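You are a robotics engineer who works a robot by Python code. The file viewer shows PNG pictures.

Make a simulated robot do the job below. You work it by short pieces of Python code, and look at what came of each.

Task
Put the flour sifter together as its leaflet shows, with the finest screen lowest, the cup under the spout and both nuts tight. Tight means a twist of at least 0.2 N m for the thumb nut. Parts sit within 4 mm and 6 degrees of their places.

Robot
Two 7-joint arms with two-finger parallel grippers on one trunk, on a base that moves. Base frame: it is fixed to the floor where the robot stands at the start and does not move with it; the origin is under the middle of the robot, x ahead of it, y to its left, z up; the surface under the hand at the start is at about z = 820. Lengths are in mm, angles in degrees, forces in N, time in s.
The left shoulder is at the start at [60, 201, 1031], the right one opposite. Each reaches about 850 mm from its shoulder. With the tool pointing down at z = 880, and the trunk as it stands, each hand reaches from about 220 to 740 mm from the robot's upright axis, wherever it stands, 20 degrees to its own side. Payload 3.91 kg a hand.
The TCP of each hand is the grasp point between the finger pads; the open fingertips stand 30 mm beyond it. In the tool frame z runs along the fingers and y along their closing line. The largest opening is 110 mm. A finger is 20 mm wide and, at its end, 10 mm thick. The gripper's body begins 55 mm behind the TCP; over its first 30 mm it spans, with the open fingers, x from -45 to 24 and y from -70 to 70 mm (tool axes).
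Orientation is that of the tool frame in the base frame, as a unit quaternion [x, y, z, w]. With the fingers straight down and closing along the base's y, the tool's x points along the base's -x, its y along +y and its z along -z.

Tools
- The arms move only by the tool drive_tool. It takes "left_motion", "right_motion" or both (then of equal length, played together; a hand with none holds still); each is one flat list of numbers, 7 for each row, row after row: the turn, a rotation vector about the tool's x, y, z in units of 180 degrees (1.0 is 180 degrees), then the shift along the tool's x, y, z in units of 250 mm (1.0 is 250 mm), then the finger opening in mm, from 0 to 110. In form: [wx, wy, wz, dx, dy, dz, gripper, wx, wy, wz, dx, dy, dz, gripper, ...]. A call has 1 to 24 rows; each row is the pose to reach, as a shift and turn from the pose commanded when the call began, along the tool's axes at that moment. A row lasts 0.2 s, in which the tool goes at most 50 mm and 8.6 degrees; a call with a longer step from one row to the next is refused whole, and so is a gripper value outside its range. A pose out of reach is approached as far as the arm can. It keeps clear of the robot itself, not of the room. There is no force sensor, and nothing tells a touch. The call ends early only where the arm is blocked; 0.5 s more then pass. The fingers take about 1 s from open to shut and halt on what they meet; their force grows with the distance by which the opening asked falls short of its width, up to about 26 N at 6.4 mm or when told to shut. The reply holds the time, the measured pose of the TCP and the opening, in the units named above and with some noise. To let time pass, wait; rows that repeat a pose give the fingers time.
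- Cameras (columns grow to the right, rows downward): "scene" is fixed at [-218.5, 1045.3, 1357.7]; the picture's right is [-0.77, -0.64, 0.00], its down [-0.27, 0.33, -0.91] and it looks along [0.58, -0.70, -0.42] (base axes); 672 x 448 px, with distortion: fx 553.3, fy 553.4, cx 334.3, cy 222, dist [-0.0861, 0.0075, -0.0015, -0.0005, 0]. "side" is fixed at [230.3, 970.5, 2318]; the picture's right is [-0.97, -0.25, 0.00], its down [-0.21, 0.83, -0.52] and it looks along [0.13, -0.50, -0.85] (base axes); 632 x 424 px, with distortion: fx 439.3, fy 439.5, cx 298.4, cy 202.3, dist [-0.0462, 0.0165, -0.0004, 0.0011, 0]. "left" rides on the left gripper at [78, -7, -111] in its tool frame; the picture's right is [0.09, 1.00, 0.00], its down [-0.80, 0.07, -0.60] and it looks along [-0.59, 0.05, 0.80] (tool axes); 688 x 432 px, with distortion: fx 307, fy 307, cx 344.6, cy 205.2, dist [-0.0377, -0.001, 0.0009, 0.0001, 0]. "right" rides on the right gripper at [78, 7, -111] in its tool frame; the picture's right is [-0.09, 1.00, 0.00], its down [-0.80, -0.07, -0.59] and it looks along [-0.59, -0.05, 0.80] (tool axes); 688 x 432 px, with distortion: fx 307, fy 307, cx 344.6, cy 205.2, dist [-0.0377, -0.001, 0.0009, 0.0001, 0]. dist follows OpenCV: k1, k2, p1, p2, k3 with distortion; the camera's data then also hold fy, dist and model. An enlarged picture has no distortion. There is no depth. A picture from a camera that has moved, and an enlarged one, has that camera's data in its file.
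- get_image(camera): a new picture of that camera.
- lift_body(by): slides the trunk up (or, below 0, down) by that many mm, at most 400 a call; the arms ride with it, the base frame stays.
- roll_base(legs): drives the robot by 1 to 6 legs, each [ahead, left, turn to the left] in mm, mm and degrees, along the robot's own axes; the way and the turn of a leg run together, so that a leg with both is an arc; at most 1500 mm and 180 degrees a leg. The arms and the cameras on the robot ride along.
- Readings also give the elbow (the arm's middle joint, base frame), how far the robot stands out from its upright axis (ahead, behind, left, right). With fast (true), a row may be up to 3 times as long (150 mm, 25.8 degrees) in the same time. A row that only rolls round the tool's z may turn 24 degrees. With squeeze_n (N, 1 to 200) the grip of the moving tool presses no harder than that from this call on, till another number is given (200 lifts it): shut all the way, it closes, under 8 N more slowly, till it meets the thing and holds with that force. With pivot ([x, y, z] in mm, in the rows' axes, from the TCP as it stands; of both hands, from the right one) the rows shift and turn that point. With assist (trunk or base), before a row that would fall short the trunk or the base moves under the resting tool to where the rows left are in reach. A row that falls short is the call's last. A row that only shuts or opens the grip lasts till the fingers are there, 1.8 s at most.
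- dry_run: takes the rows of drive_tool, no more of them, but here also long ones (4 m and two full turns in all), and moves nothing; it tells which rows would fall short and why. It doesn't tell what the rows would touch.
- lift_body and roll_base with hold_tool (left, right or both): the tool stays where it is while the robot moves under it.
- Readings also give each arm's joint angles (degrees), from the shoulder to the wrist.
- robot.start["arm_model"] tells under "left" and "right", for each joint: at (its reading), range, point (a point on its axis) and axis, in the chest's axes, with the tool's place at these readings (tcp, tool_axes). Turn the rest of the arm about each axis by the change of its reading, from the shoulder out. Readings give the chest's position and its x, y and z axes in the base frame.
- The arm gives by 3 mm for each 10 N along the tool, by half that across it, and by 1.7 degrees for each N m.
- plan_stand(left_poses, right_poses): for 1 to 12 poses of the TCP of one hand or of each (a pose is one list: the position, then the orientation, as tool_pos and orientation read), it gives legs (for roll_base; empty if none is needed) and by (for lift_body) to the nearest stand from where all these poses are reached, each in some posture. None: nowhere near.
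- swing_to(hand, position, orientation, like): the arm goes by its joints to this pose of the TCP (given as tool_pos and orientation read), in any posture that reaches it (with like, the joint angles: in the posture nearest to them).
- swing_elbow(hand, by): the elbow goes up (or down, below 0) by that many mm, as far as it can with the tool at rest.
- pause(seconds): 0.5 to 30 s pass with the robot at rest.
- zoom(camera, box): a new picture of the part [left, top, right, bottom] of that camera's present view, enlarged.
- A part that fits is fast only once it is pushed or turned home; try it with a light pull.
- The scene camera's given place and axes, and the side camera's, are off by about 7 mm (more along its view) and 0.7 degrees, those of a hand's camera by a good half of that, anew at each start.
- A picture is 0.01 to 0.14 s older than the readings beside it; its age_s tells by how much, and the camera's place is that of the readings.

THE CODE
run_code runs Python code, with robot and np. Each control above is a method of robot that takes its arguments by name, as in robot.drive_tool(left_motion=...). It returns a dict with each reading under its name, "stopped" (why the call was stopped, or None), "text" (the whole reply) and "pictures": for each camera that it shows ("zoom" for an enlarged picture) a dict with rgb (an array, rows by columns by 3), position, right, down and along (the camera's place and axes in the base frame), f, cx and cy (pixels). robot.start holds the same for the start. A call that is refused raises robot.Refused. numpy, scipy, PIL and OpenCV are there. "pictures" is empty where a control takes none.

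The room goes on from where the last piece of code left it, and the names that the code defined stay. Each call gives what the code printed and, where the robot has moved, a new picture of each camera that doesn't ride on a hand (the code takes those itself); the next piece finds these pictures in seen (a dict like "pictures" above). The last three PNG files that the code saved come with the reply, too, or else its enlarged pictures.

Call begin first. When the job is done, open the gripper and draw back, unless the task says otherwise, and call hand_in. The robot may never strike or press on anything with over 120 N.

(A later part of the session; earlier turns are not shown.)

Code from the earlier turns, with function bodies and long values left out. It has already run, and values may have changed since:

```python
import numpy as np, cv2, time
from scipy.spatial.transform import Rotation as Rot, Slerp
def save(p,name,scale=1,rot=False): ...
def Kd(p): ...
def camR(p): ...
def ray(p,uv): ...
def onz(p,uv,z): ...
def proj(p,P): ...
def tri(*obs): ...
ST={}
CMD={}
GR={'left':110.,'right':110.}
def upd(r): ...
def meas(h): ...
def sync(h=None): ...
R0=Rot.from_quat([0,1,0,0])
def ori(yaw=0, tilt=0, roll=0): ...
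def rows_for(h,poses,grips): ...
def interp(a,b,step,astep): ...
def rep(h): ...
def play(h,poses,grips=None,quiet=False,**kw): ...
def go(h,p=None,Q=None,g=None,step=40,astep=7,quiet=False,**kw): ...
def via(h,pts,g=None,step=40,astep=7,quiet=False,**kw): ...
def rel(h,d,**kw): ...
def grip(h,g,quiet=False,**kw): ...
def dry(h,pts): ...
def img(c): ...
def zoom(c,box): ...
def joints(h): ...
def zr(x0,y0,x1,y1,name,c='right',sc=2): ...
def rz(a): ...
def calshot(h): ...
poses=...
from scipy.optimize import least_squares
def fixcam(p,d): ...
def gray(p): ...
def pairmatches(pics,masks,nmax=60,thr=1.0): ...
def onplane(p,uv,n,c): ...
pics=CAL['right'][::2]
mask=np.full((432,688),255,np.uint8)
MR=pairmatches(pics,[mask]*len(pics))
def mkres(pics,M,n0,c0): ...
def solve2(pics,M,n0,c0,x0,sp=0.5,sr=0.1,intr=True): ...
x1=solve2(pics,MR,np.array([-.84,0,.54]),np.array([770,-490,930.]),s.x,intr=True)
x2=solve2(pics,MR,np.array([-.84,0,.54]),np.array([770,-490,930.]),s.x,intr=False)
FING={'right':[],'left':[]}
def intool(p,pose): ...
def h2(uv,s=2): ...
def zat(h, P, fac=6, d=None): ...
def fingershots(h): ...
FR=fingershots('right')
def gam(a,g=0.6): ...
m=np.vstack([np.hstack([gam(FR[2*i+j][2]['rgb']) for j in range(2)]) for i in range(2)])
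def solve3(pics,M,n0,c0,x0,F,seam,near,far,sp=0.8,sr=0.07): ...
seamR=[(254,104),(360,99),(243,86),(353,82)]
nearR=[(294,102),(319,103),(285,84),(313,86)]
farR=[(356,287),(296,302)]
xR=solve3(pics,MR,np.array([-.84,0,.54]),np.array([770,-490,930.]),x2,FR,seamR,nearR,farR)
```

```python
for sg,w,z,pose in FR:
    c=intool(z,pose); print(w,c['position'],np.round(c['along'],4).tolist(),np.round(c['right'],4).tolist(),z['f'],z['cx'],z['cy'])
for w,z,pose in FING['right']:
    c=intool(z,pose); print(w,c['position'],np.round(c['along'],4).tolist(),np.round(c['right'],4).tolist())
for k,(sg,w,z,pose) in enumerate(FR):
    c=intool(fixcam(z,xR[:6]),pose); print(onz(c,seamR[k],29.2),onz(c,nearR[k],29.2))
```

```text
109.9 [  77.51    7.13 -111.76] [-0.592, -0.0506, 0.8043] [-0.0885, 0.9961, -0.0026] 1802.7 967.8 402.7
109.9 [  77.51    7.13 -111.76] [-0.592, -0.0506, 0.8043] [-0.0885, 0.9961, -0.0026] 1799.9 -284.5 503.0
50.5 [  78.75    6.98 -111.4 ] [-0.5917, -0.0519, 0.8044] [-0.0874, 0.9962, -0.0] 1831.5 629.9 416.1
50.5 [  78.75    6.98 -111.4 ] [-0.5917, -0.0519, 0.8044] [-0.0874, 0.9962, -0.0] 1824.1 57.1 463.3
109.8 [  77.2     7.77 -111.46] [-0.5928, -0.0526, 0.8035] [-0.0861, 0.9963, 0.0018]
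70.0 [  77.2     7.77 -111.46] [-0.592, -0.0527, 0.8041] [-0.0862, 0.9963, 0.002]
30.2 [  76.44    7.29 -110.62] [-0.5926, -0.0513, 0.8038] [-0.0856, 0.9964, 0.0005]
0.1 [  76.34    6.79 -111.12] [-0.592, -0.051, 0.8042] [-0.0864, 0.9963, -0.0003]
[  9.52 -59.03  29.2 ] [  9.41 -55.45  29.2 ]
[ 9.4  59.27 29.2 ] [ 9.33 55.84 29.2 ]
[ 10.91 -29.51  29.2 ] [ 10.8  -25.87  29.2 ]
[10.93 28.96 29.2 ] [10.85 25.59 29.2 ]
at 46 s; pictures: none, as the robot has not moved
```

```python
def orth(R):
    U,_,Vt=np.linalg.svd(R);return U@Vt
NOM={'right':(np.array([77.6,7.0,-111.2]),orth(np.array([[-0.0872,0.9962,0],[-0.8012,-0.0701,-0.5943],[-0.5920,-0.0518,0.8043]]).T)),
     'left':(np.array([77.6,-7.0,-111.2]),orth(np.array([[0.0872,0.9962,0],[-0.8012,0.0701,-0.5943],[-0.5920,0.0518,0.8043]]).T))}
def frompose(h,p,pose):
    t,Q=pose;q=dict(p);R=Q.as_matrix()@NOM[h][1]
    q['position']=t+Q.apply(NOM[h][0]);q['right'],q['down'],q['along']=R[:,0],R[:,1],R[:,2];return q
errs=np.array([[-1.1,1.4,.9,.04,.06,-.11],[-.3,-1.7,1.7,-.08,.36,.1],[-.3,-.8,-.4,.09,.1,-.22],[.1,-1.2,-.1,-.03,.2,.02],[-.7,-1.2,-.6,-.18,.1,.01],[-.5,-2,.8,.02,.1,.21],[1.3,-2.1,-.2,0,.16,-.23],[-.1,.2,1.7,.04,.08,-.23],[-.8,.3,.6,-.16,.35,-.2]])
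pc=[frompose('right',p,(np.array(P,float),Q)) for p,(P,Q) in zip(pics,poses)]
pm=[frompose('right',p,(np.array(P,float)+e[:3],Rot.from_rotvec(np.radians(e[3:]))*Q)) for p,(P,Q),e in zip(pics,poses,errs)]
for a,b,c in zip(pics,pc,pm): print(a['position']-b['position'],a['position']-c['position'],np.degrees(Rot.from_matrix(orth(camR(a))@camR(c).T).as_rotvec()))
def intool(p,pose=None,h='right'):
    return p
FRt=[(sg,w,frompose('right',z,(np.zeros(3),Rot.identity())),None) for sg,w,z,pose in FR]
for name,pp in(('cam',pics),('cmd',pc),('read',pm)):
    print(name); x=solve3(pp,MR,np.array([-.84,0,.54]),np.array([770,-490,930.]),x2,FRt,seamR,nearR,farR)
```

```text
[-1.42  2.5   0.89] [-0.37  0.87 -0.16] [-0.    0.14  0.01]
[-0.17  0.08  0.27] [-0.04  1.92 -2.06] [-0.14 -0.11 -0.06]
[1.18 0.2  0.32] [1.04 0.85 0.47] [-0.04 -0.13 -0.03]
[-0.27 -0.48  1.27] [-0.51  0.74  0.92] [ 0.1   0.16 -0.04]
[ 0.88 -0.4  -0.08] [1.44 0.58 0.13] [ 0.27  0.06 -0.16]
[-1.3  -2.08  2.22] [-0.59  0.31  1.22] [ 0.01 -0.01  0.02]
[ 1.   -2.98  0.32] [-0.27 -1.37  0.18] [ 0.02  0.01 -0.09]
[-1.75  0.9   0.15] [-1.79  0.31 -1.71] [-0.12 -0.12  0.13]
[ 0.36 -0.3   1.87] [ 1.06 -1.11  0.46] [ 0.08 -0.01  0.02]
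cam
rms px 0.29645405968498584 fingers [ 0.76 -0.04 -0.45 -0.09  0.75 -0.12  0.94 -0.02  0.27  0.23 -0.63 -0.33  0.45  0.26 -1.54  0.14  0.16 -0.26 -0.95 -0.04]
[ 3.53  1.52 -1.81 -0.01 -0.15 -0.18 -0.05 -0.   37.67  9.68  0.44 29.29  9.79  3.88 29.25 -0.  ]
[[-0.9  -0.23  0.81 -0.03 -0.06  0.03]
 [ 0.7   0.39 -0.54  0.    0.05  0.02]
 [-0.07  0.73 -0.39 -0.01 -0.02 -0.01]
 [-0.22 -0.37  0.05 -0.01 -0.01  0.01]
 [ 0.34  0.53 -0.84 -0.01  0.02 -0.04]
 [ 0.3  -1.21  0.43  0.04 -0.01 -0.03]
 [ 1.35  0.2   0.39  0.03  0.03  0.05]
 [-0.62  1.62  1.04 -0.06 -0.01 -0.03]
 [ 0.17 -0.79 -1.1   0.02  0.01 -0.  ]]
sd [0.18 0.42 0.69 0.05 0.06 0.04 0.   0.   1.08 0.07 0.14 0.64 0.18 0.15 0.72 1.  ]
cmd
rms px 0.3038638569894344 fingers [ 0.8   0.05 -0.39  0.03  0.86  0.06  0.81 -0.11  0.2   0.19 -0.75 -0.36  0.45  0.3  -1.59  0.23  0.3  -0.32 -0.69 -0.07]
[ 3.42  1.38 -1.83 -0.03 -0.12 -0.17 -0.05  0.   37.61  9.69  0.46 29.42  9.82  3.9  29.36  0.  ]
[[ 1.45 -0.61 -0.62  0.01 -0.03  0.08]
 [ 0.36 -0.25 -0.73  0.01  0.12 -0.21]
 [ 0.75  0.19  0.16  0.01 -0.02  0.18]
 [ 0.24 -0.37 -0.32  0.    0.04  0.06]
 [ 0.13  0.04  0.24 -0.01 -0.05  0.03]
 [-1.29  0.21 -0.03  0.    0.17 -0.09]
 [-1.46 -0.04  1.15  0.01 -0.18  0.13]
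 [ 0.2   1.2   0.21 -0.09 -0.01 -0.09]
 [-0.09 -0.37 -0.63  0.06 -0.06 -0.07]]
sd [0.18 0.42 0.69 0.05 0.06 0.04 0.   0.   1.08 0.07 0.14 0.64 0.18 0.15 0.72 1.  ]
read
rms px 0.29867819752752656 fingers [ 0.79  0.17 -0.44  0.17  0.94  0.15  0.99 -0.24  0.35  0.09 -0.56 -0.39  0.5   0.36 -1.51  0.29  0.13 -0.36 -0.95 -0.07]
[ 3.53  1.04 -1.4  -0.07 -0.16 -0.17 -0.05 -0.   38.67  9.69  0.43 29.81  9.81  3.87 29.77  0.  ]
[[-0.46 -0.92  0.22  0.04 -0.05 -0.  ]
 [ 0.57 -1.05 -0.35  0.01  0.09 -0.07]
 [ 0.99  0.34 -0.3  -0.    0.07  0.04]
 [ 0.49  0.25 -0.56  0.   -0.01  0.08]
 [-0.44  0.63  0.29 -0.04 -0.12  0.15]
 [-0.43 -0.19 -0.1   0.03 -0.01 -0.02]
 [ 0.28  0.24 -0.18  0.03 -0.04  0.05]
 [-0.63  0.21  0.69 -0.04  0.02 -0.22]
 [-0.84 -0.06 -0.02 -0.01  0.    0.03]]
sd [0.18 0.42 0.69 0.05 0.06 0.04 0.   0.   1.08 0.07 0.14 0.64 0.18 0.15 0.72 1.  ]
at 46 s; pictures: none, as the robot has not moved
```

```python
lib4=r'''
DCAL={'right':np.array([3.5,1.3,-1.6,-0.03,-0.15,-0.17]),'left':np.zeros(6)}
SH={}
def fused(h,p,contact=False):
    Q=Rot.from_matrix(orth(camR(p))@NOM[h][1].T)
    tc=np.array(p['position'])-Q.apply(NOM[h][0])
    tm=meas(h)[0];tk=CMD[h][0]
    if contact or np.linalg.norm(tk-(tm+tc)/2)>3.5: t=0.6*tm+0.4*tc
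    else: t=0.45*tm+0.3*tc+0.25*tk
    return t,Q
def fin(h,p,contact=False):
    if h not in NOM:
        q=fixcam(p,DCAL.get(h,np.zeros(6)));q['cam']=h;return q
    pose=fused(h,p,contact)
    q=fixcam(frompose(h,p,pose),DCAL[h]);q['tool']=pose;q['cam']=h;return q
def shot(h,name=None,contact=False):
    q=fin(h,img(h),contact)
    if name: SH[name]=q
    return q
def nomcam(h):
    if h in NOM:
        c=dict(f=307.,fy=307.,cx=344.6,cy=205.2,dist=np.array([-0.0377,-0.001,0.0009,0.0001,0]))
        return fixcam(frompose(h,c,meas(h)),DCAL[h]),688,432
    c=fin(h,robot.start['pictures'][h]);return c,c['rgb'].shape[1],c['rgb'].shape[0]
def zshot(h,P,fac=6,name=None,contact=False):
    c,W,H=nomcam(h);uv=proj(c,P)
    w,hh=W/fac/2,H/fac/2
    u=np.clip(uv[0],w,W-w);v=np.clip(uv[1],hh,H-hh)
    q=fin(h,zoom(h,[u-w,v-hh,u+w,v+hh]),contact)
    if name: SH[name]=q
    return q
def toolcam(q):
    h=q['cam'];return fixcam(frompose(h,q,(np.zeros(3),Rot.identity())),DCAL[h])
def gam(a,g=0.6): return (255*(np.asarray(a)/255.)**g).astype(np.uint8)
def mosaic(ims,name,cols=2,g=1):
    ims=[np.asarray(i['rgb'] if isinstance(i,dict) else i).astype(np.uint8) for i in ims]
    H=max(i.shape[0] for i in ims);W=max(i.shape[1] for i in ims)
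    rows=(len(ims)+cols-1)//cols;m=np.zeros((rows*H,cols*W,3),np.uint8)
    for k,i in enumerate(ims): m[k//cols*H:k//cols*H+i.shape[0],k%cols*W:k%cols*W+i.shape[1]]=i
    save(gam(m,g) if g!=1 else m,name)
def ortho(p,z,x0,x1,y0,y1,s=2.,grid=50):
    # top view: up=+x, left=+y
    xs=np.arange(x1,x0,-1/s);ys=np.arange(y1,y0,-1/s)
    X,Y=np.meshgrid(xs,ys,indexing='ij');P=np.stack([X,Y,np.full_like(X,z)],-1).reshape(-1,3)
    Q=(P-p['position'])@camR(p);x=Q[:,0]/Q[:,2];y=Q[:,1]/Q[:,2];K,d=Kd(p);r2=x*x+y*y
    k=1+d[0]*r2+d[1]*r2*r2
    u=K[0,0]*(x*k+2*d[2]*x*y+d[3]*(r2+2*x*x))+K[0,2];v=K[1,1]*(y*k+d[2]*(r2+2*y*y)+2*d[3]*x*y)+K[1,2]
    u[(Q[:,2]<=0)|(r2>3)]=-99
    a=cv2.remap(np.asarray(p['rgb']).astype(np.uint8),u.reshape(X.shape).astype(np.float32),v.reshape(X.shape).astype(np.float32),cv2.INTER_CUBIC)
    if grid:
        for gx in np.arange(np.ceil(x0/grid)*grid,x1,grid):
            r=int(round((x1-gx)*s));cv2.putText(a,'%d'%gx,(0,r-2),0,0.4,(255,255,0),1)
            for gy in np.arange(np.ceil(y0/grid)*grid,y1,grid):
                c=int(round((y1-gy)*s));cv2.drawMarker(a,(c,r),(255,255,0),0,7,1)
        for gy in np.arange(np.ceil(y0/grid)*grid,y1,grid):
            cv2.putText(a,'%d'%gy,(int((y1-gy)*s)-12,12),0,0.4,(255,255,0),1)
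    return a
'''
open('lib4.py','w').write(lib4); exec(lib4)
grip('right',110,quiet=True)
go('right',[420,-470,1150],ori(0,-10)); shot('right','s1')
go('right',[560,-250,1130],ori(0,8)); shot('right','s2'); zshot('right',[780,-250,820],3,'s2z')
go('right',[400,-100,1170],ori(0,-10)); shot('right','s3')
mosaic([SH[k]['rgb'][::-1,::-1] for k in('s1','s2','s2z','s3')],'a.png')
save(ortho(SH['s1'],820,200,650,-800,-150,2),'b.png')
save(ortho(SH['s3'],820,200,650,-350,300,2),'c.png')
```

```text
right pos [ 419.3 -470.6 1150. ] err [-0.7 -0.6  0. ] rot err [ 0.01 -0.02  0.11] w 110.0 t 48.7
right pos [ 556.8 -251.  1130. ] err [-3.2 -1.   0. ] rot err [ 0.13 -0.15 -0.22] w 110.0 t 51.2
right pos [ 397.3  -99.9 1173. ] err [-2.7  0.1  3. ] rot err [-0.24 -0.36 -0.09] w 110.0 t 52.8
at 53 s; pictures: scene, side, a.png, b.png, c.png
```

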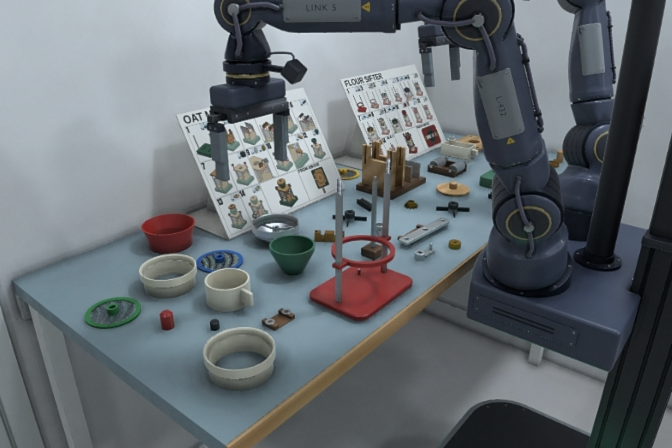

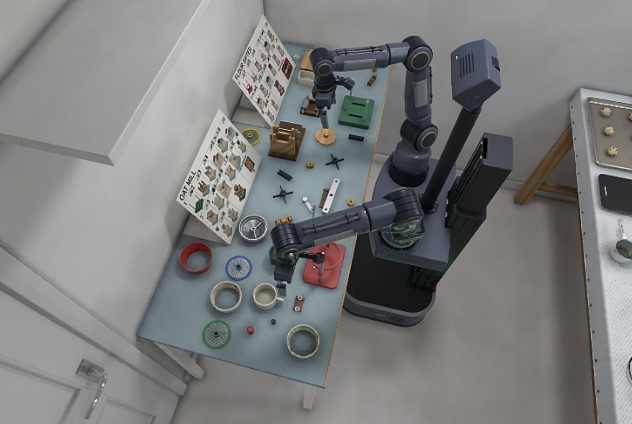

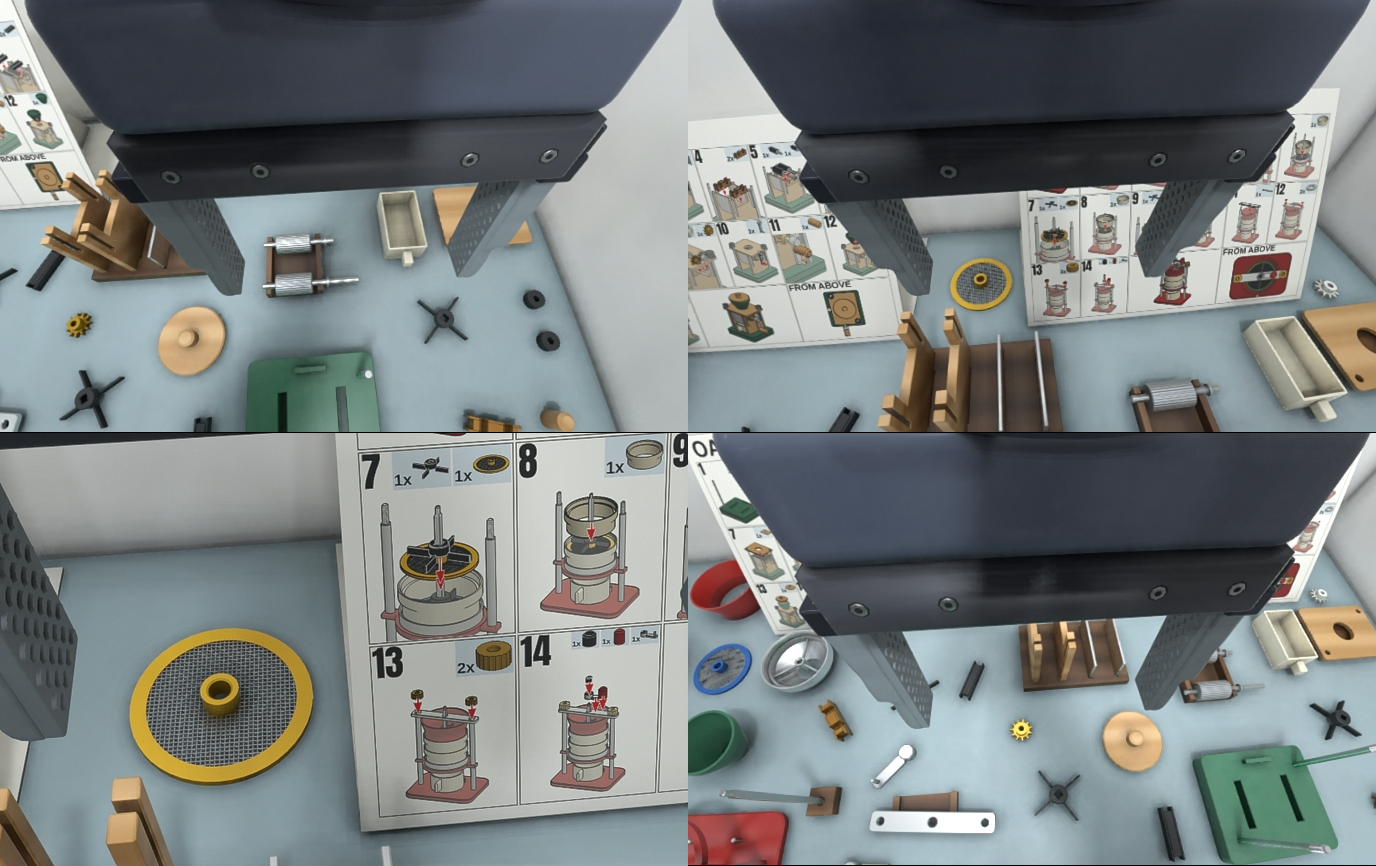

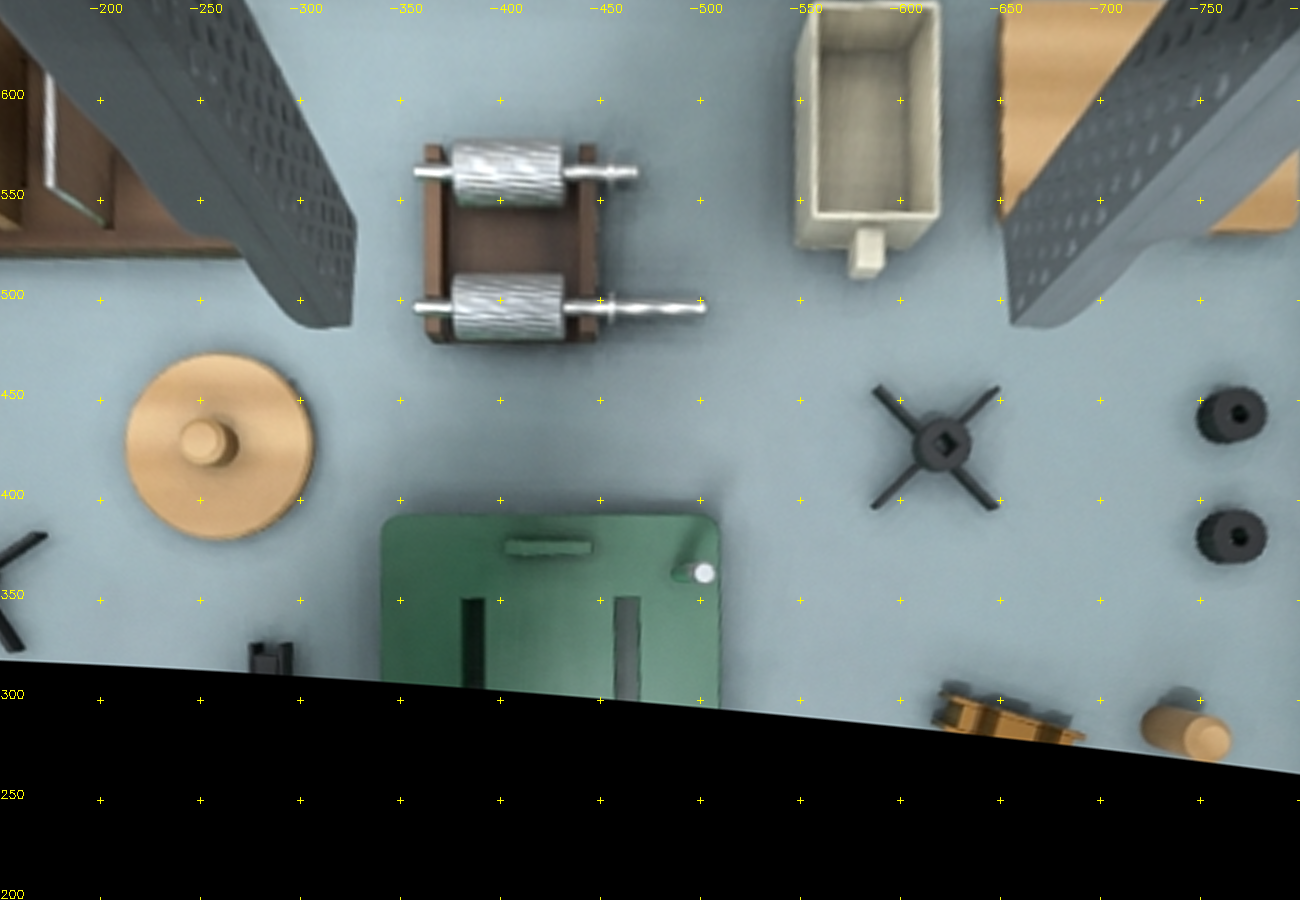

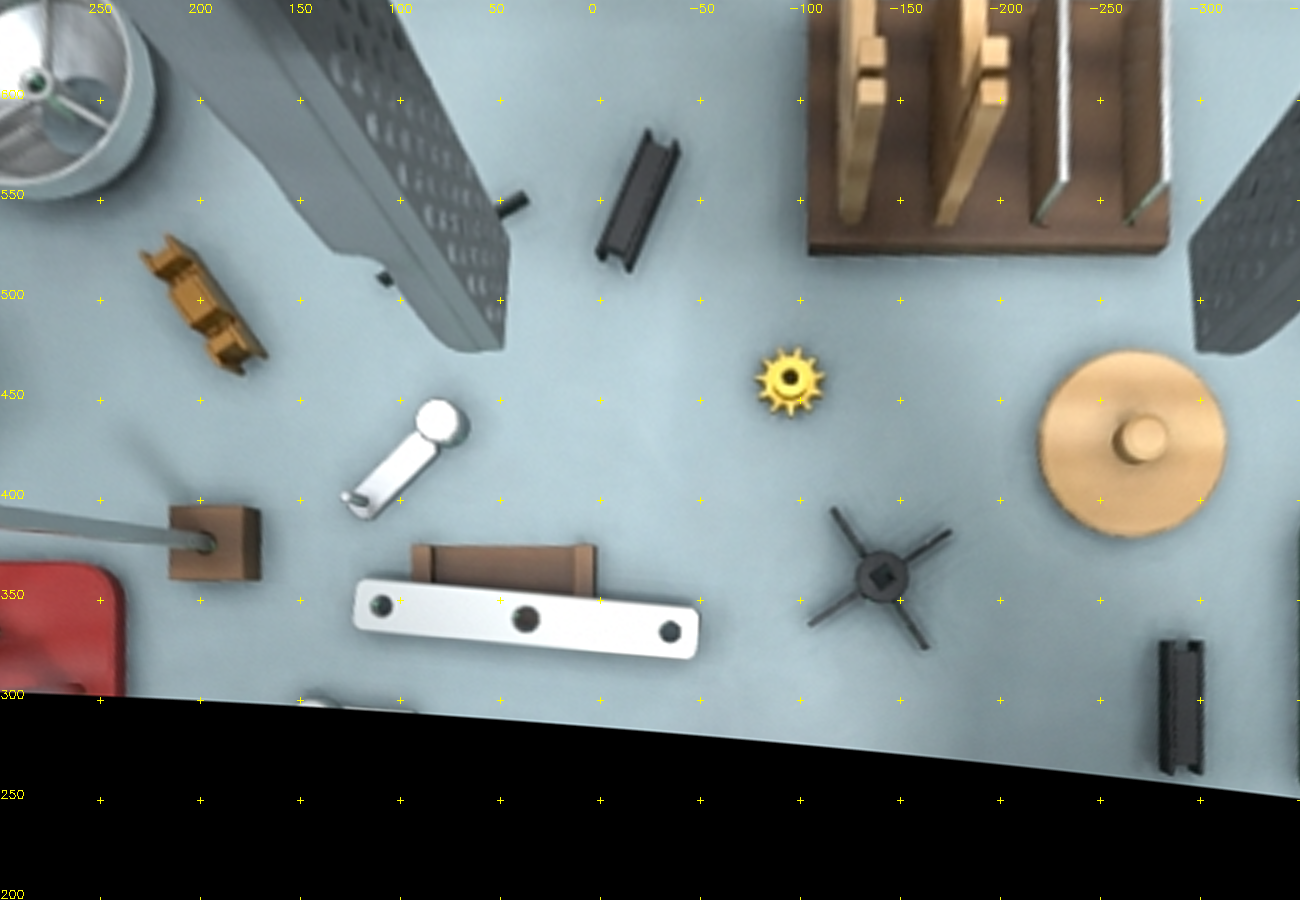

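```python
upd(robot.pause(seconds=1.0)); rep('right')
go('right',[380,-300,1170],ori(0,0)); upd(robot.pause(seconds=1.0)); rep('right'); rep('left')
posesL=[([570,110,1130],ori(0,40)),([570,110,1130],ori(0,42)*rz(45)),([570,110,1130],ori(0,42)*rz(90)),
       ([570,110,1130],ori(0,42)*rz(-45)),([570,110,1130],ori(0,42)*rz(-90)),
       ([590,260,1130],ori(-35,35)),([580,30,1120],ori(15,35)),([590,110,1090],ori(0,20)),([570,110,1090],ori(0,46))]
r=dry('left',[([450,450,1170],ori(0,10)),([550,250,1170],ori(0,30))]+posesL)
```

```text
right pos [ 401.  -101.4 1170.7] err [ 1.  -1.4  0.7] rot err [-0.12 -0.02 -0.1 ] w 110.0 t 53.8
right pos [ 377.8 -301.1 1170.7] err [-2.2 -1.1  0.7] rot err [-0.11 -0.11 -0.  ] w 110.0 t 55.6
right pos [ 377.4 -300.9 1170.7] err [-2.6 -0.9  0.7] rot err [-0.11  0.   -0.  ] w 110.0 t 56.6
left pos [ 386.1  500.6 1121.1] err [ 1.  -2.7  0.9] rot err [-0.11  0.    0.  ] w 110.3 t 56.6
every row is in reach
at 57 s; pictures: scene, side
```

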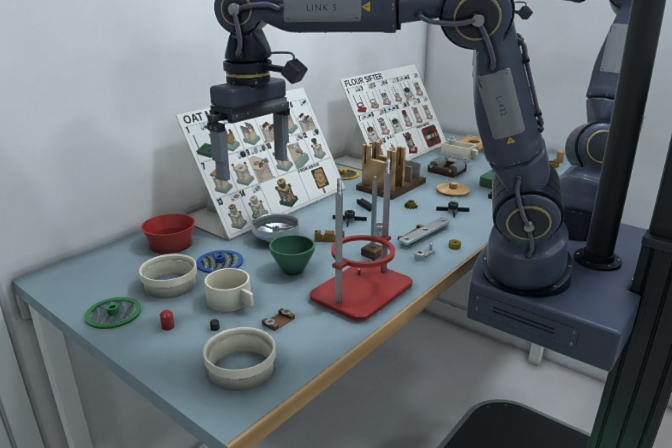

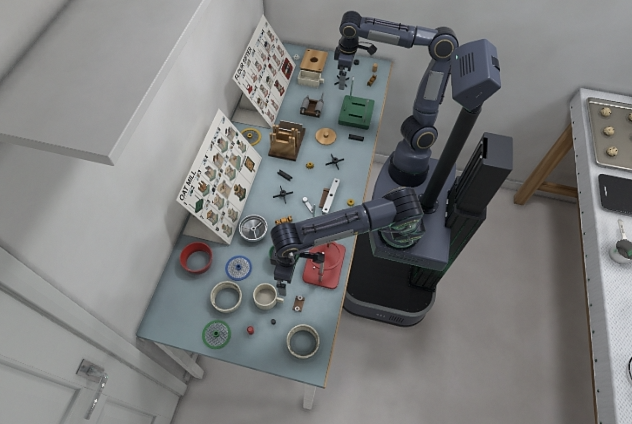

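```python
CMD['left']=(meas('left')[0]*0.5+CMD['left'][0]*0.5,R0)
via('left',[([420,500,1170],ori(0,5)),([550,300,1170],ori(0,30))],g=0)
CALL=[]
for p,Q in posesL:
    go('left',p,Q,quiet=True); upd(robot.pause(seconds=0.7)); rep('left')
    CALL.append((zoom('left',[172,0,516,216]),meas('left'),CMD['left']))
m=np.vstack([np.hstack([CALL[3*i+j][0]['rgb'][::2,::2] for j in range(3)]) for i in range(3)]); save(m,'a.png')
go('left',[500,200,1170],ori(0,0))
FL=fingershots('left')
mosaic([f[2] for f in FL],'b.png',g=0.6);print([f[1] for f in FL])
```

```text
left pos [ 549.6  299.6 1170.7] err [-0.4 -0.4  0.7] rot err [-0.08  0.09 -0.14] w 0.0 t 59.4
left pos [ 569.6  108.9 1133.2] err [-0.4 -1.1  3.2] rot err [-0.04  0.27  0.11] w 0.0 t 61.7
left pos [ 569.3  108.9 1131.8] err [-0.7 -1.1  1.8] rot err [-0.18  0.21 -0.02] w 0.0 t 64.1
left pos [ 568.8  108.6 1133.4] err [-1.2 -1.4  3.4] rot err [ 0.29 -0.02 -0.06] w 0.0 t 66.7
left pos [ 567.8  109.1 1131.4] err [-2.2 -0.9  1.4] rot err [-0.03 -0.03 -0.18] w 0.0 t 71.8
left pos [ 569.   109.1 1132.6] err [-1.  -0.9  2.6] rot err [0.15 0.05 0.06] w 0.0 t 74.3
left pos [ 588.7  260.7 1129.7] err [-1.3  0.7 -0.3] rot err [-0.26  0.07  0.26] w 0.0 t 78.9
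left pos [ 580.2   29.8 1123.1] err [ 0.2 -0.2  3.1] rot err [ 0.03  0.25 -0.27] w 0.0 t 81.8
left pos [ 589.1  109.4 1090.9] err [-0.9 -0.6  0.9] rot err [-0.02  0.08  0.11] w 0.0 t 83.8
left pos [ 568.   108.3 1092.1] err [-2.  -1.7  2.1] rot err [ 0.02 -0.05  0.26] w 0.0 t 85.7
left pos [ 499.2  199.2 1171.3] err [-0.8 -0.8  1.3] rot err [-0.11  0.11 -0.34] w 0.0 t 87.5
[110.0, 110.0, 49.7, 49.7]
at 91 s; pictures: scene, side, a.png, b.png
```

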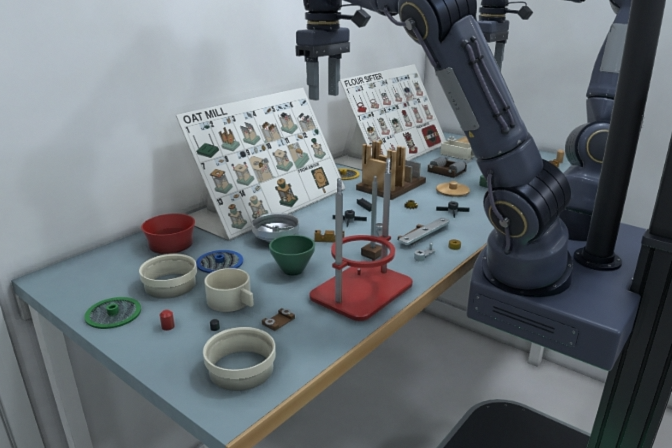

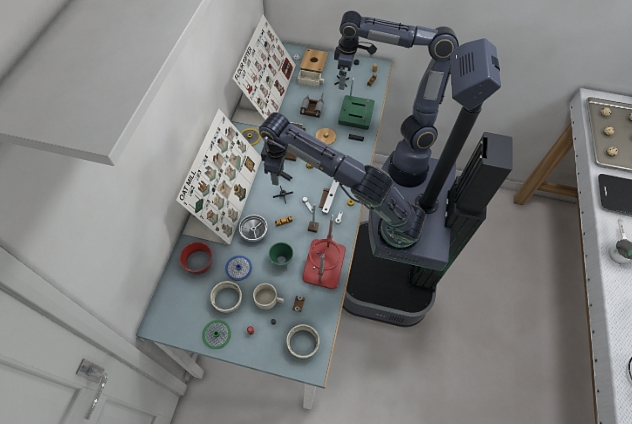

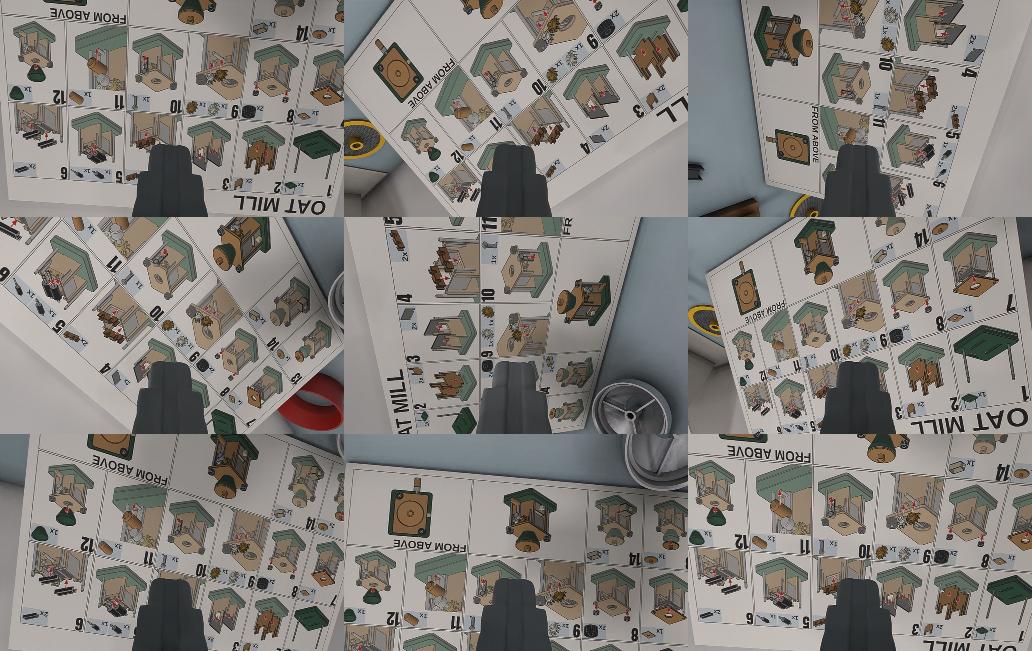

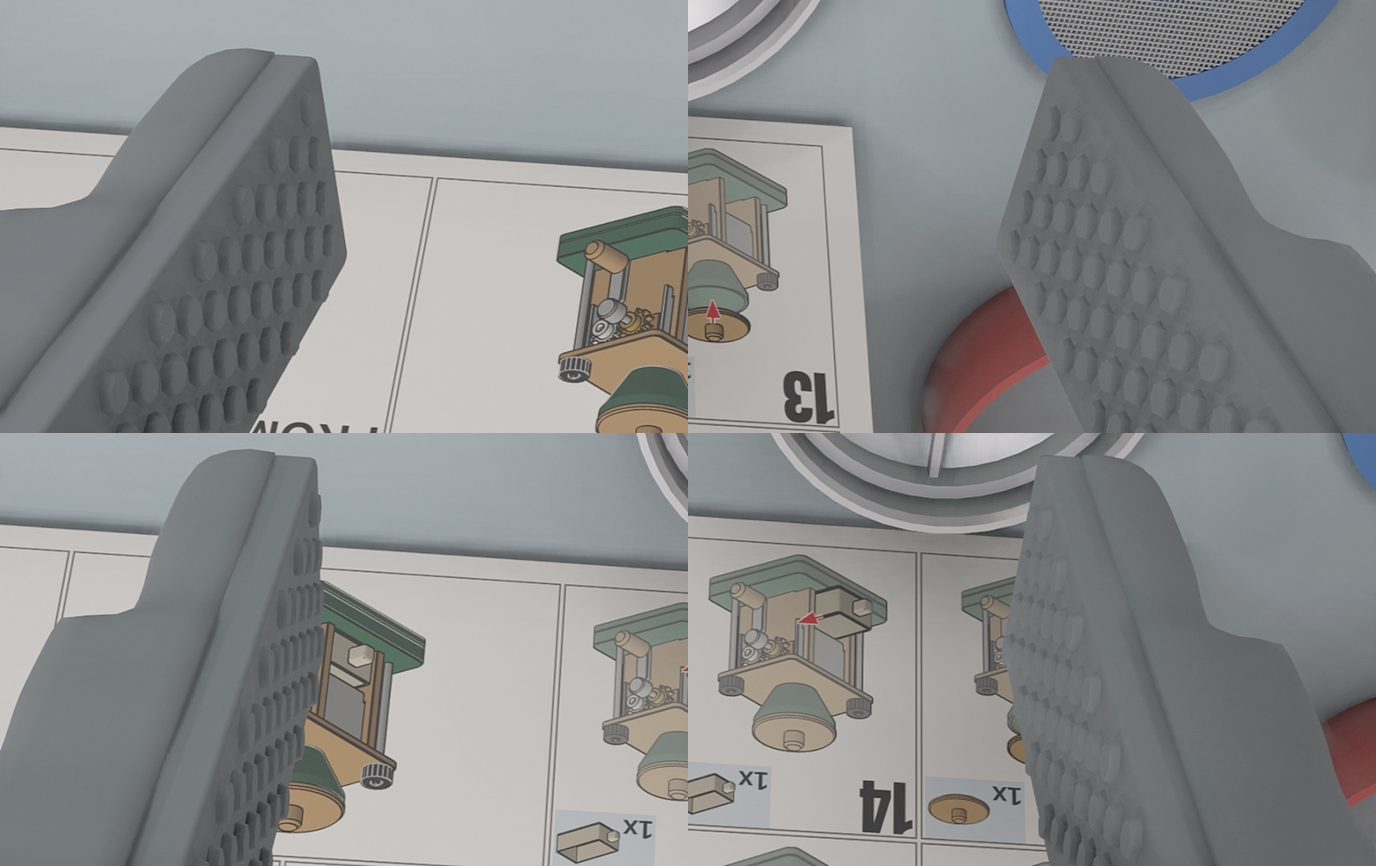

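```python
seamL=[(274,53),(1094-688,56),(275,453-433),(1079-688,455-433)];nearL=[(317,57),(1056-688,56),(317,457-433),(1040-688,455-433)];farL=[(347,259),(995-688,243)]
FLt=[(sg,w,frompose('left',z,(np.zeros(3),Rot.identity())),None) for sg,w,z,pose in FL]
pl=[c[0] for c in CALL]
ML=pairmatches(pl,[mask]*9)
def fuse2(h,p,m,k,wm,wc,wk):
    Q=Rot.from_matrix(orth(camR(p))@NOM[h][1].T);tc=np.array(p['position'])-Q.apply(NOM[h][0])
    return frompose(h,p,(wm*m[0]+wc*tc+wk*k[0],Q))
for name,w in(('cam',(0,1,0)),('read',(1,0,0)),('cmd',(0,0,1)),('mix',(.5,.5,0))):
    pp=[fuse2('left',p,m,k,*w) for p,m,k in CALL]
    print(name); x=solve3(pp,ML,np.array([-.87,0,.5]),np.array([735,110,930.]),np.zeros(9),FLt,seamL,nearL,farL)
    print('sd pos',x[16:].reshape(9,6).std(0))
```

```text
cam
rms px 0.31688957490946074 fingers [ 0.54 -0.64 -0.82  0.1   0.09 -0.93  0.3   0.61 -0.66 -0.53  0.46  0.94  0.41 -0.02 -0.06  0.73  0.58  0.36 -0.56 -0.84]
[ 2.05  1.87 -0.15 -0.33 -0.08  0.47  0.    0.   10.93  9.69  0.75 29.56  9.81  4.2  29.64  0.  ]
[[-0.19  0.15 -0.32 -0.01 -0.02 -0.08]
 [-0.43  0.24  0.37  0.   -0.02  0.02]
 [-0.48 -0.43  0.02 -0.01  0.05  0.03]
 [ 0.31 -0.5   0.81 -0.03 -0.03  0.03]
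 [-0.02  0.41 -0.18 -0.03  0.02 -0.06]
 [ 0.32  0.9  -0.44 -0.02  0.02 -0.07]
 [ 0.19 -0.22 -0.05  0.02 -0.    0.11]
 [-0.8  -0.02  0.41  0.06  0.   -0.02]
 [ 0.27  0.37 -0.24 -0.   -0.04 -0.  ]]
sd [0.17 0.42 0.69 0.05 0.06 0.04 0.   0.   1.11 0.07 0.14 0.65 0.18 0.15 0.73 1.  ]
sd pos [0.38 0.42 0.38 0.03 0.03 0.06]
read
rms px 0.3170615180762216 fingers [ 0.69 -0.65 -0.69  0.13  0.19 -0.85  0.13  0.62 -0.84 -0.48  0.28  1.04  0.24 -0.04 -0.37  0.75  0.72  0.37 -0.33 -0.77]
[ 2.05  1.88 -0.28 -0.32 -0.08  0.47  0.   -0.   10.51  9.71  0.81 29.63  9.85  4.23 29.66 -0.  ]
[[ 0.23 -0.28 -0.16  0.   -0.01 -0.07]
 [-0.09 -0.15 -0.38  0.02 -0.01  0.02]
 [-0.43 -0.29  0.15 -0.02  0.05  0.03]
 [-0.29 -0.13  0.3  -0.04 -0.04  0.03]
 [ 0.38 -0.67  0.11 -0.    0.02 -0.05]
 [-0.2   0.82 -0.21 -0.03  0.01 -0.08]
 [ 0.02 -0.23 -0.47  0.02 -0.    0.11]
 [ 0.53  0.83 -0.31  0.04  0.04 -0.01]
 [-0.11 -0.09  0.65 -0.   -0.04 -0.01]]
sd [0.17 0.42 0.69 0.05 0.06 0.04 0.   0.   1.11 0.07 0.14 0.65 0.18 0.15 0.73 1.  ]
sd pos [0.3  0.48 0.34 0.02 0.03 0.05]
cmd
rms px 0.3163590071966656 fingers [ 0.52 -0.47 -0.85  0.28  0.12 -0.74  0.21  0.43 -0.76 -0.68  0.4   0.83  0.29  0.06 -0.24  0.82  0.56  0.26 -0.54 -0.9 ]
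[ 2.06  1.84 -0.17 -0.33 -0.08  0.48  0.    0.    9.69  9.7   0.77 29.61  9.83  4.21 29.67  0.  ]
[[-0.07  0.78  0.15 -0.04 -0.02 -0.07]
 [-0.27 -0.16  0.15  0.02 -0.02  0.03]
 [ 0.14  0.77 -0.27 -0.04  0.05  0.04]
 [ 0.51 -0.47 -0.29 -0.02 -0.02  0.05]
 [ 0.12 -0.42 -0.14 -0.01  0.01 -0.06]
 [ 0.35 -1.18 -0.03  0.03  0.03 -0.08]
 [ 0.47  1.02  0.49 -0.03  0.    0.11]
 [ 0.76  0.13  0.38  0.06  0.05 -0.01]
 [-0.81  0.03 -0.28  0.   -0.06 -0.  ]]
sd [0.17 0.42 0.69 0.05 0.06 0.04 0.   0.   1.11 0.07 0.14 0.65 0.18 0.15 0.73 1.  ]
sd pos [0.45 0.67 0.28 0.03 0.03 0.06]
mix
rms px 0.31683824564219243 fingers [ 0.62 -0.65 -0.76  0.12  0.14 -0.89  0.22  0.62 -0.75 -0.51  0.37  0.99  0.33 -0.03 -0.21  0.74  0.65  0.36 -0.44 -0.8 ]
[ 2.05  1.88 -0.21 -0.33 -0.08  0.47  0.    0.   10.72  9.7   0.78 29.6   9.83  4.21 29.65  0.  ]
[[ 0.02 -0.07 -0.24 -0.01 -0.01 -0.07]
 [-0.26  0.04 -0.    0.01 -0.02  0.02]
 [-0.45 -0.36  0.08 -0.01  0.05  0.03]
 [ 0.01 -0.32  0.56 -0.03 -0.04  0.03]
 [ 0.18 -0.13 -0.04 -0.02  0.02 -0.05]
 [ 0.06  0.86 -0.32 -0.02  0.02 -0.07]
 [ 0.11 -0.22 -0.26  0.02 -0.    0.11]
 [-0.14  0.41  0.05  0.05  0.02 -0.01]
 [ 0.08  0.14  0.21 -0.   -0.04 -0.  ]]
sd [0.17 0.42 0.69 0.05 0.06 0.04 0.   0.   1.11 0.07 0.14 0.65 0.18 0.15 0.73 1.  ]
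sd pos [0.19 0.37 0.26 0.02 0.03 0.06]
at 91 s; pictures: none, as the robot has not moved
```

```python
lib5=r'''
DCAL['left']=np.array([2.05,1.88,-0.2,-0.33,-0.08,0.47])
def fused(h,p,contact=False):
    Q=Rot.from_matrix(orth(camR(p))@NOM[h][1].T)
    tc=np.array(p['position'])-Q.apply(NOM[h][0])
    return 0.5*meas(h)[0]+0.5*tc,Q
def wait(s=0.6): return upd(robot.pause(seconds=s))
def look(h,name=None,sy=True,s=0.6):
    wait(s);q=shot(h,name)
    if sy: CMD[h]=q['tool']
    return q
def goex(h,p=None,Q=None,name=None,tol=0.5,n=2,**kw):
    p=CMD[h][0] if p is None else np.array(p,float);Q=CMD[h][1] if Q is None else Q
    go(h,p,Q,quiet=True,**kw)
    for i in range(n+1):
        q=look(h,name);e=q['tool'][0]-p;er=np.degrees((q['tool'][1]*Q.inv()).as_rotvec())
        if (np.abs(e).max()<tol and np.abs(er).max()<0.3) or i==n: break
        if np.linalg.norm(e)>8: print('BIG ERR',e);break
        go(h,p,Q,quiet=True)
    print(h,'at',q['tool'][0],'err',e,er,'w',ST[h+'_width'])
    return q
'''
open('lib5.py','w').write(lib5); exec(lib5)
grip('left',110,quiet=True)
for nm,p,Q in [('l1',[330,100,1150],ori(0,-15)),('l2',[300,340,1160],ori(0,-15)),('l3',[300,590,1150],ori(0,-15)),('l4',[520,560,1150],ori(0,-12)),('l5',[520,330,1150],ori(0,-12))]:
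    go('left',p,Q,quiet=True); look('left',nm); SH[nm+'z']=fin('left',zoom('left',[172,0,516,216]))
a=np.vstack([np.hstack([ortho(SH['l4z'],820,500,800,450,750,2),ortho(SH['l5z'],820,500,800,150,450,2)]),np.hstack([ortho(SH['l3z'],820,200,500,450,750,2),ortho(SH['l2z'],820,200,500,150,450,2)])])
save(a,'a.png'); save(ortho(SH['l1z'],820,200,580,-100,300,2.5),'b.png')
mosaic([SH[k]['rgb'][::-1,::-1] for k in('l4','l5','l3','l2')],'c.png')
```

```text
at 106 s; pictures: scene, side, a.png, b.png, c.png
```

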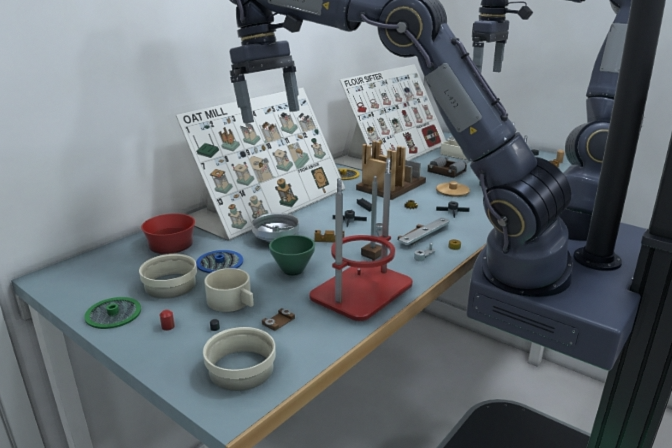

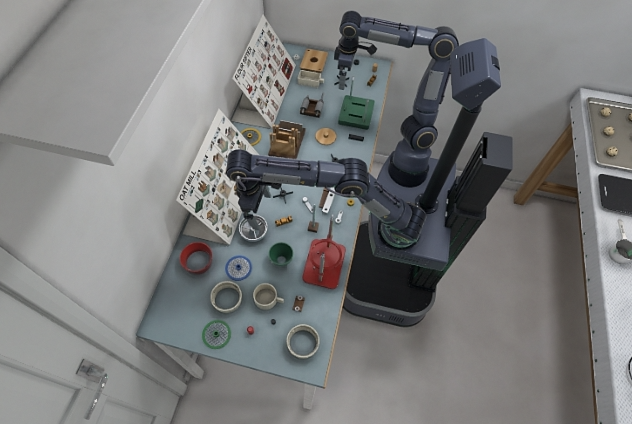

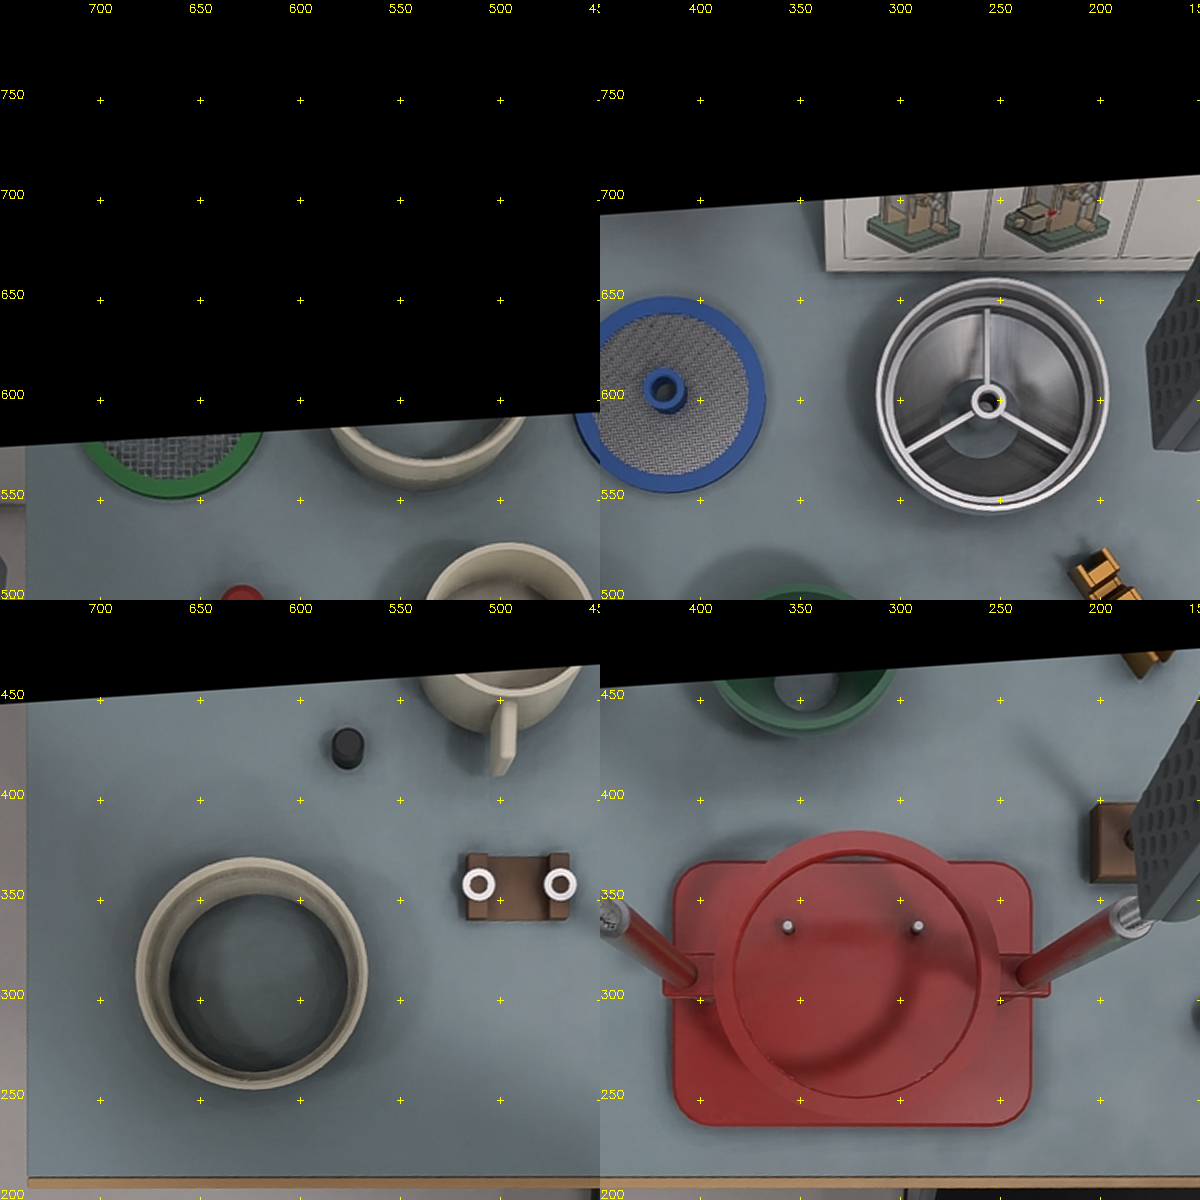

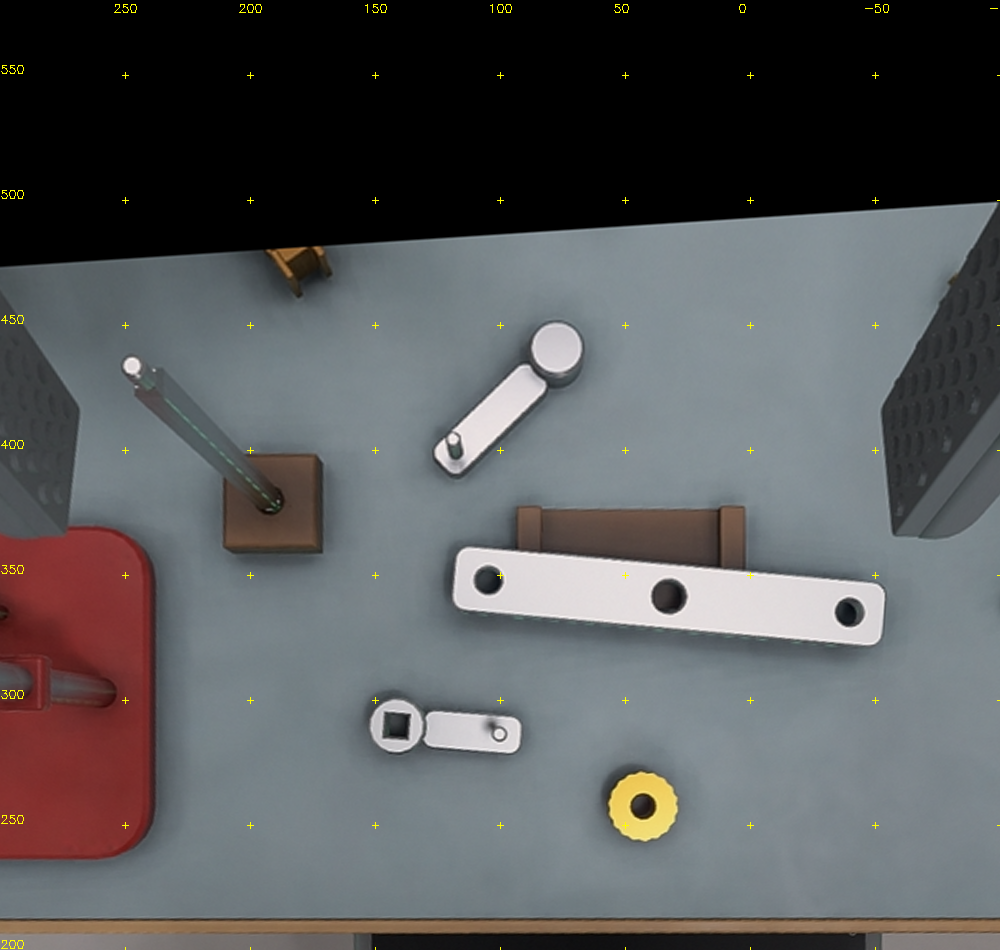

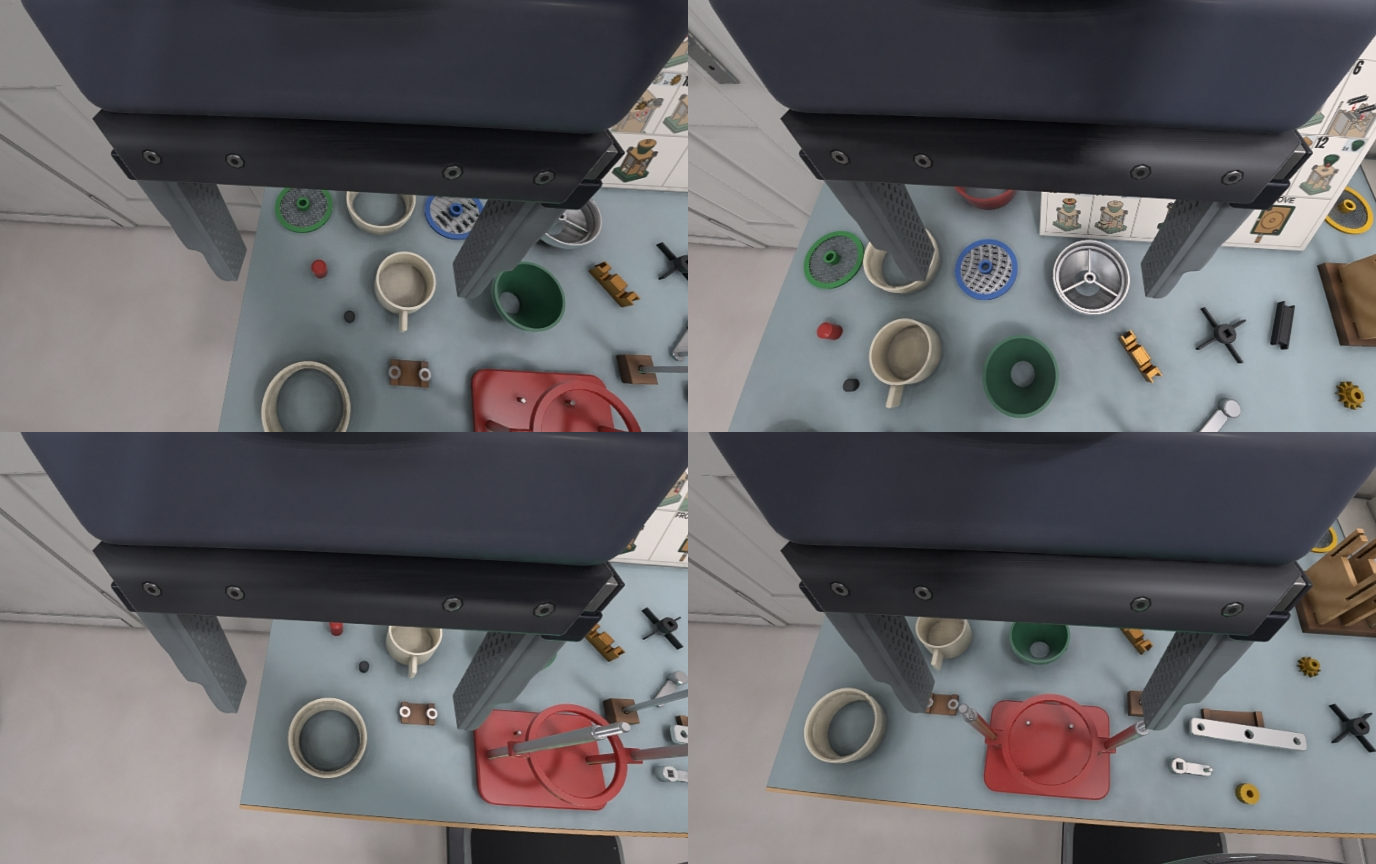

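```python
for k in('l1','l2','l3','l4','l5'): print(k,SH[k]['tool'][0],SH[k]['tool'][1].as_matrix()[:,2])
joints('left')
r=dry('left',[([520,560,1150],ori(0,-12))])
lib6=r'''
def play(h,poses,grips=None,quiet=False,lim=12,**kw):
    global LAST
    if grips is None: grips=[GR[h]]*len(poses)
    for i in range(0,len(poses),24):
        ps=poses[i:i+24];gs=grips[i:i+24]
        r=upd(robot.drive_tool(**{h+'_motion':rows_for(h,ps,gs)},**kw));LAST=r
        CMD[h]=ps[-1];GR[h]=gs[-1]
        head=r['text'].split('time_s')[0].strip()
        if head: print('NOTE:',head[:500])
        e=np.linalg.norm(meas(h)[0]-CMD[h][0]);er=np.degrees((meas(h)[1]*CMD[h][1].inv()).magnitude())
        if r['stopped'] or e>lim or er>5:
            print('STOPPED',r['stopped'],e,er);print(r['text'][:300]);rep(h);sync(h);raise RuntimeError('stopped')
    if not quiet: rep(h)
    return r
'''
open('lib6.py','w').write(lib6); exec(lib6)
```

```text
l1 [ 327.97   99.04 1149.88] [-0.26  0.   -0.97]
l2 [ 300.84  339.46 1159.42] [-0.26 -0.   -0.97]
l3 [ 299.44  591.15 1152.45] [-0.26 -0.   -0.97]
l4 [ 415.86  573.55 1149.22] [-0.23  0.01 -0.97]
l5 [ 518.91  330.78 1152.66] [-0.21  0.   -0.98]
left [-11.0, 37.5, -31.1, 41.2, -4.3, 112.0, -14.9] elbow [263.9, 257.0, 1297.6] chest [1.5, -1.7, 1032.0]
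left hand would fall short: row 1 (row 1: joint 6 at its end (1 is at the shoulder); short by 168.0 mm and 0.0 degrees; no clear posture reaches the last pose from here; it does with the base 200.0 mm ahead and 0.0 to the left; it does with the tool turned by [21.0, -21.0, -4.0] degrees about the base axes; with assist the robot looks for a place from which the rows are in reach)
at 106 s; pictures: scene, side
```

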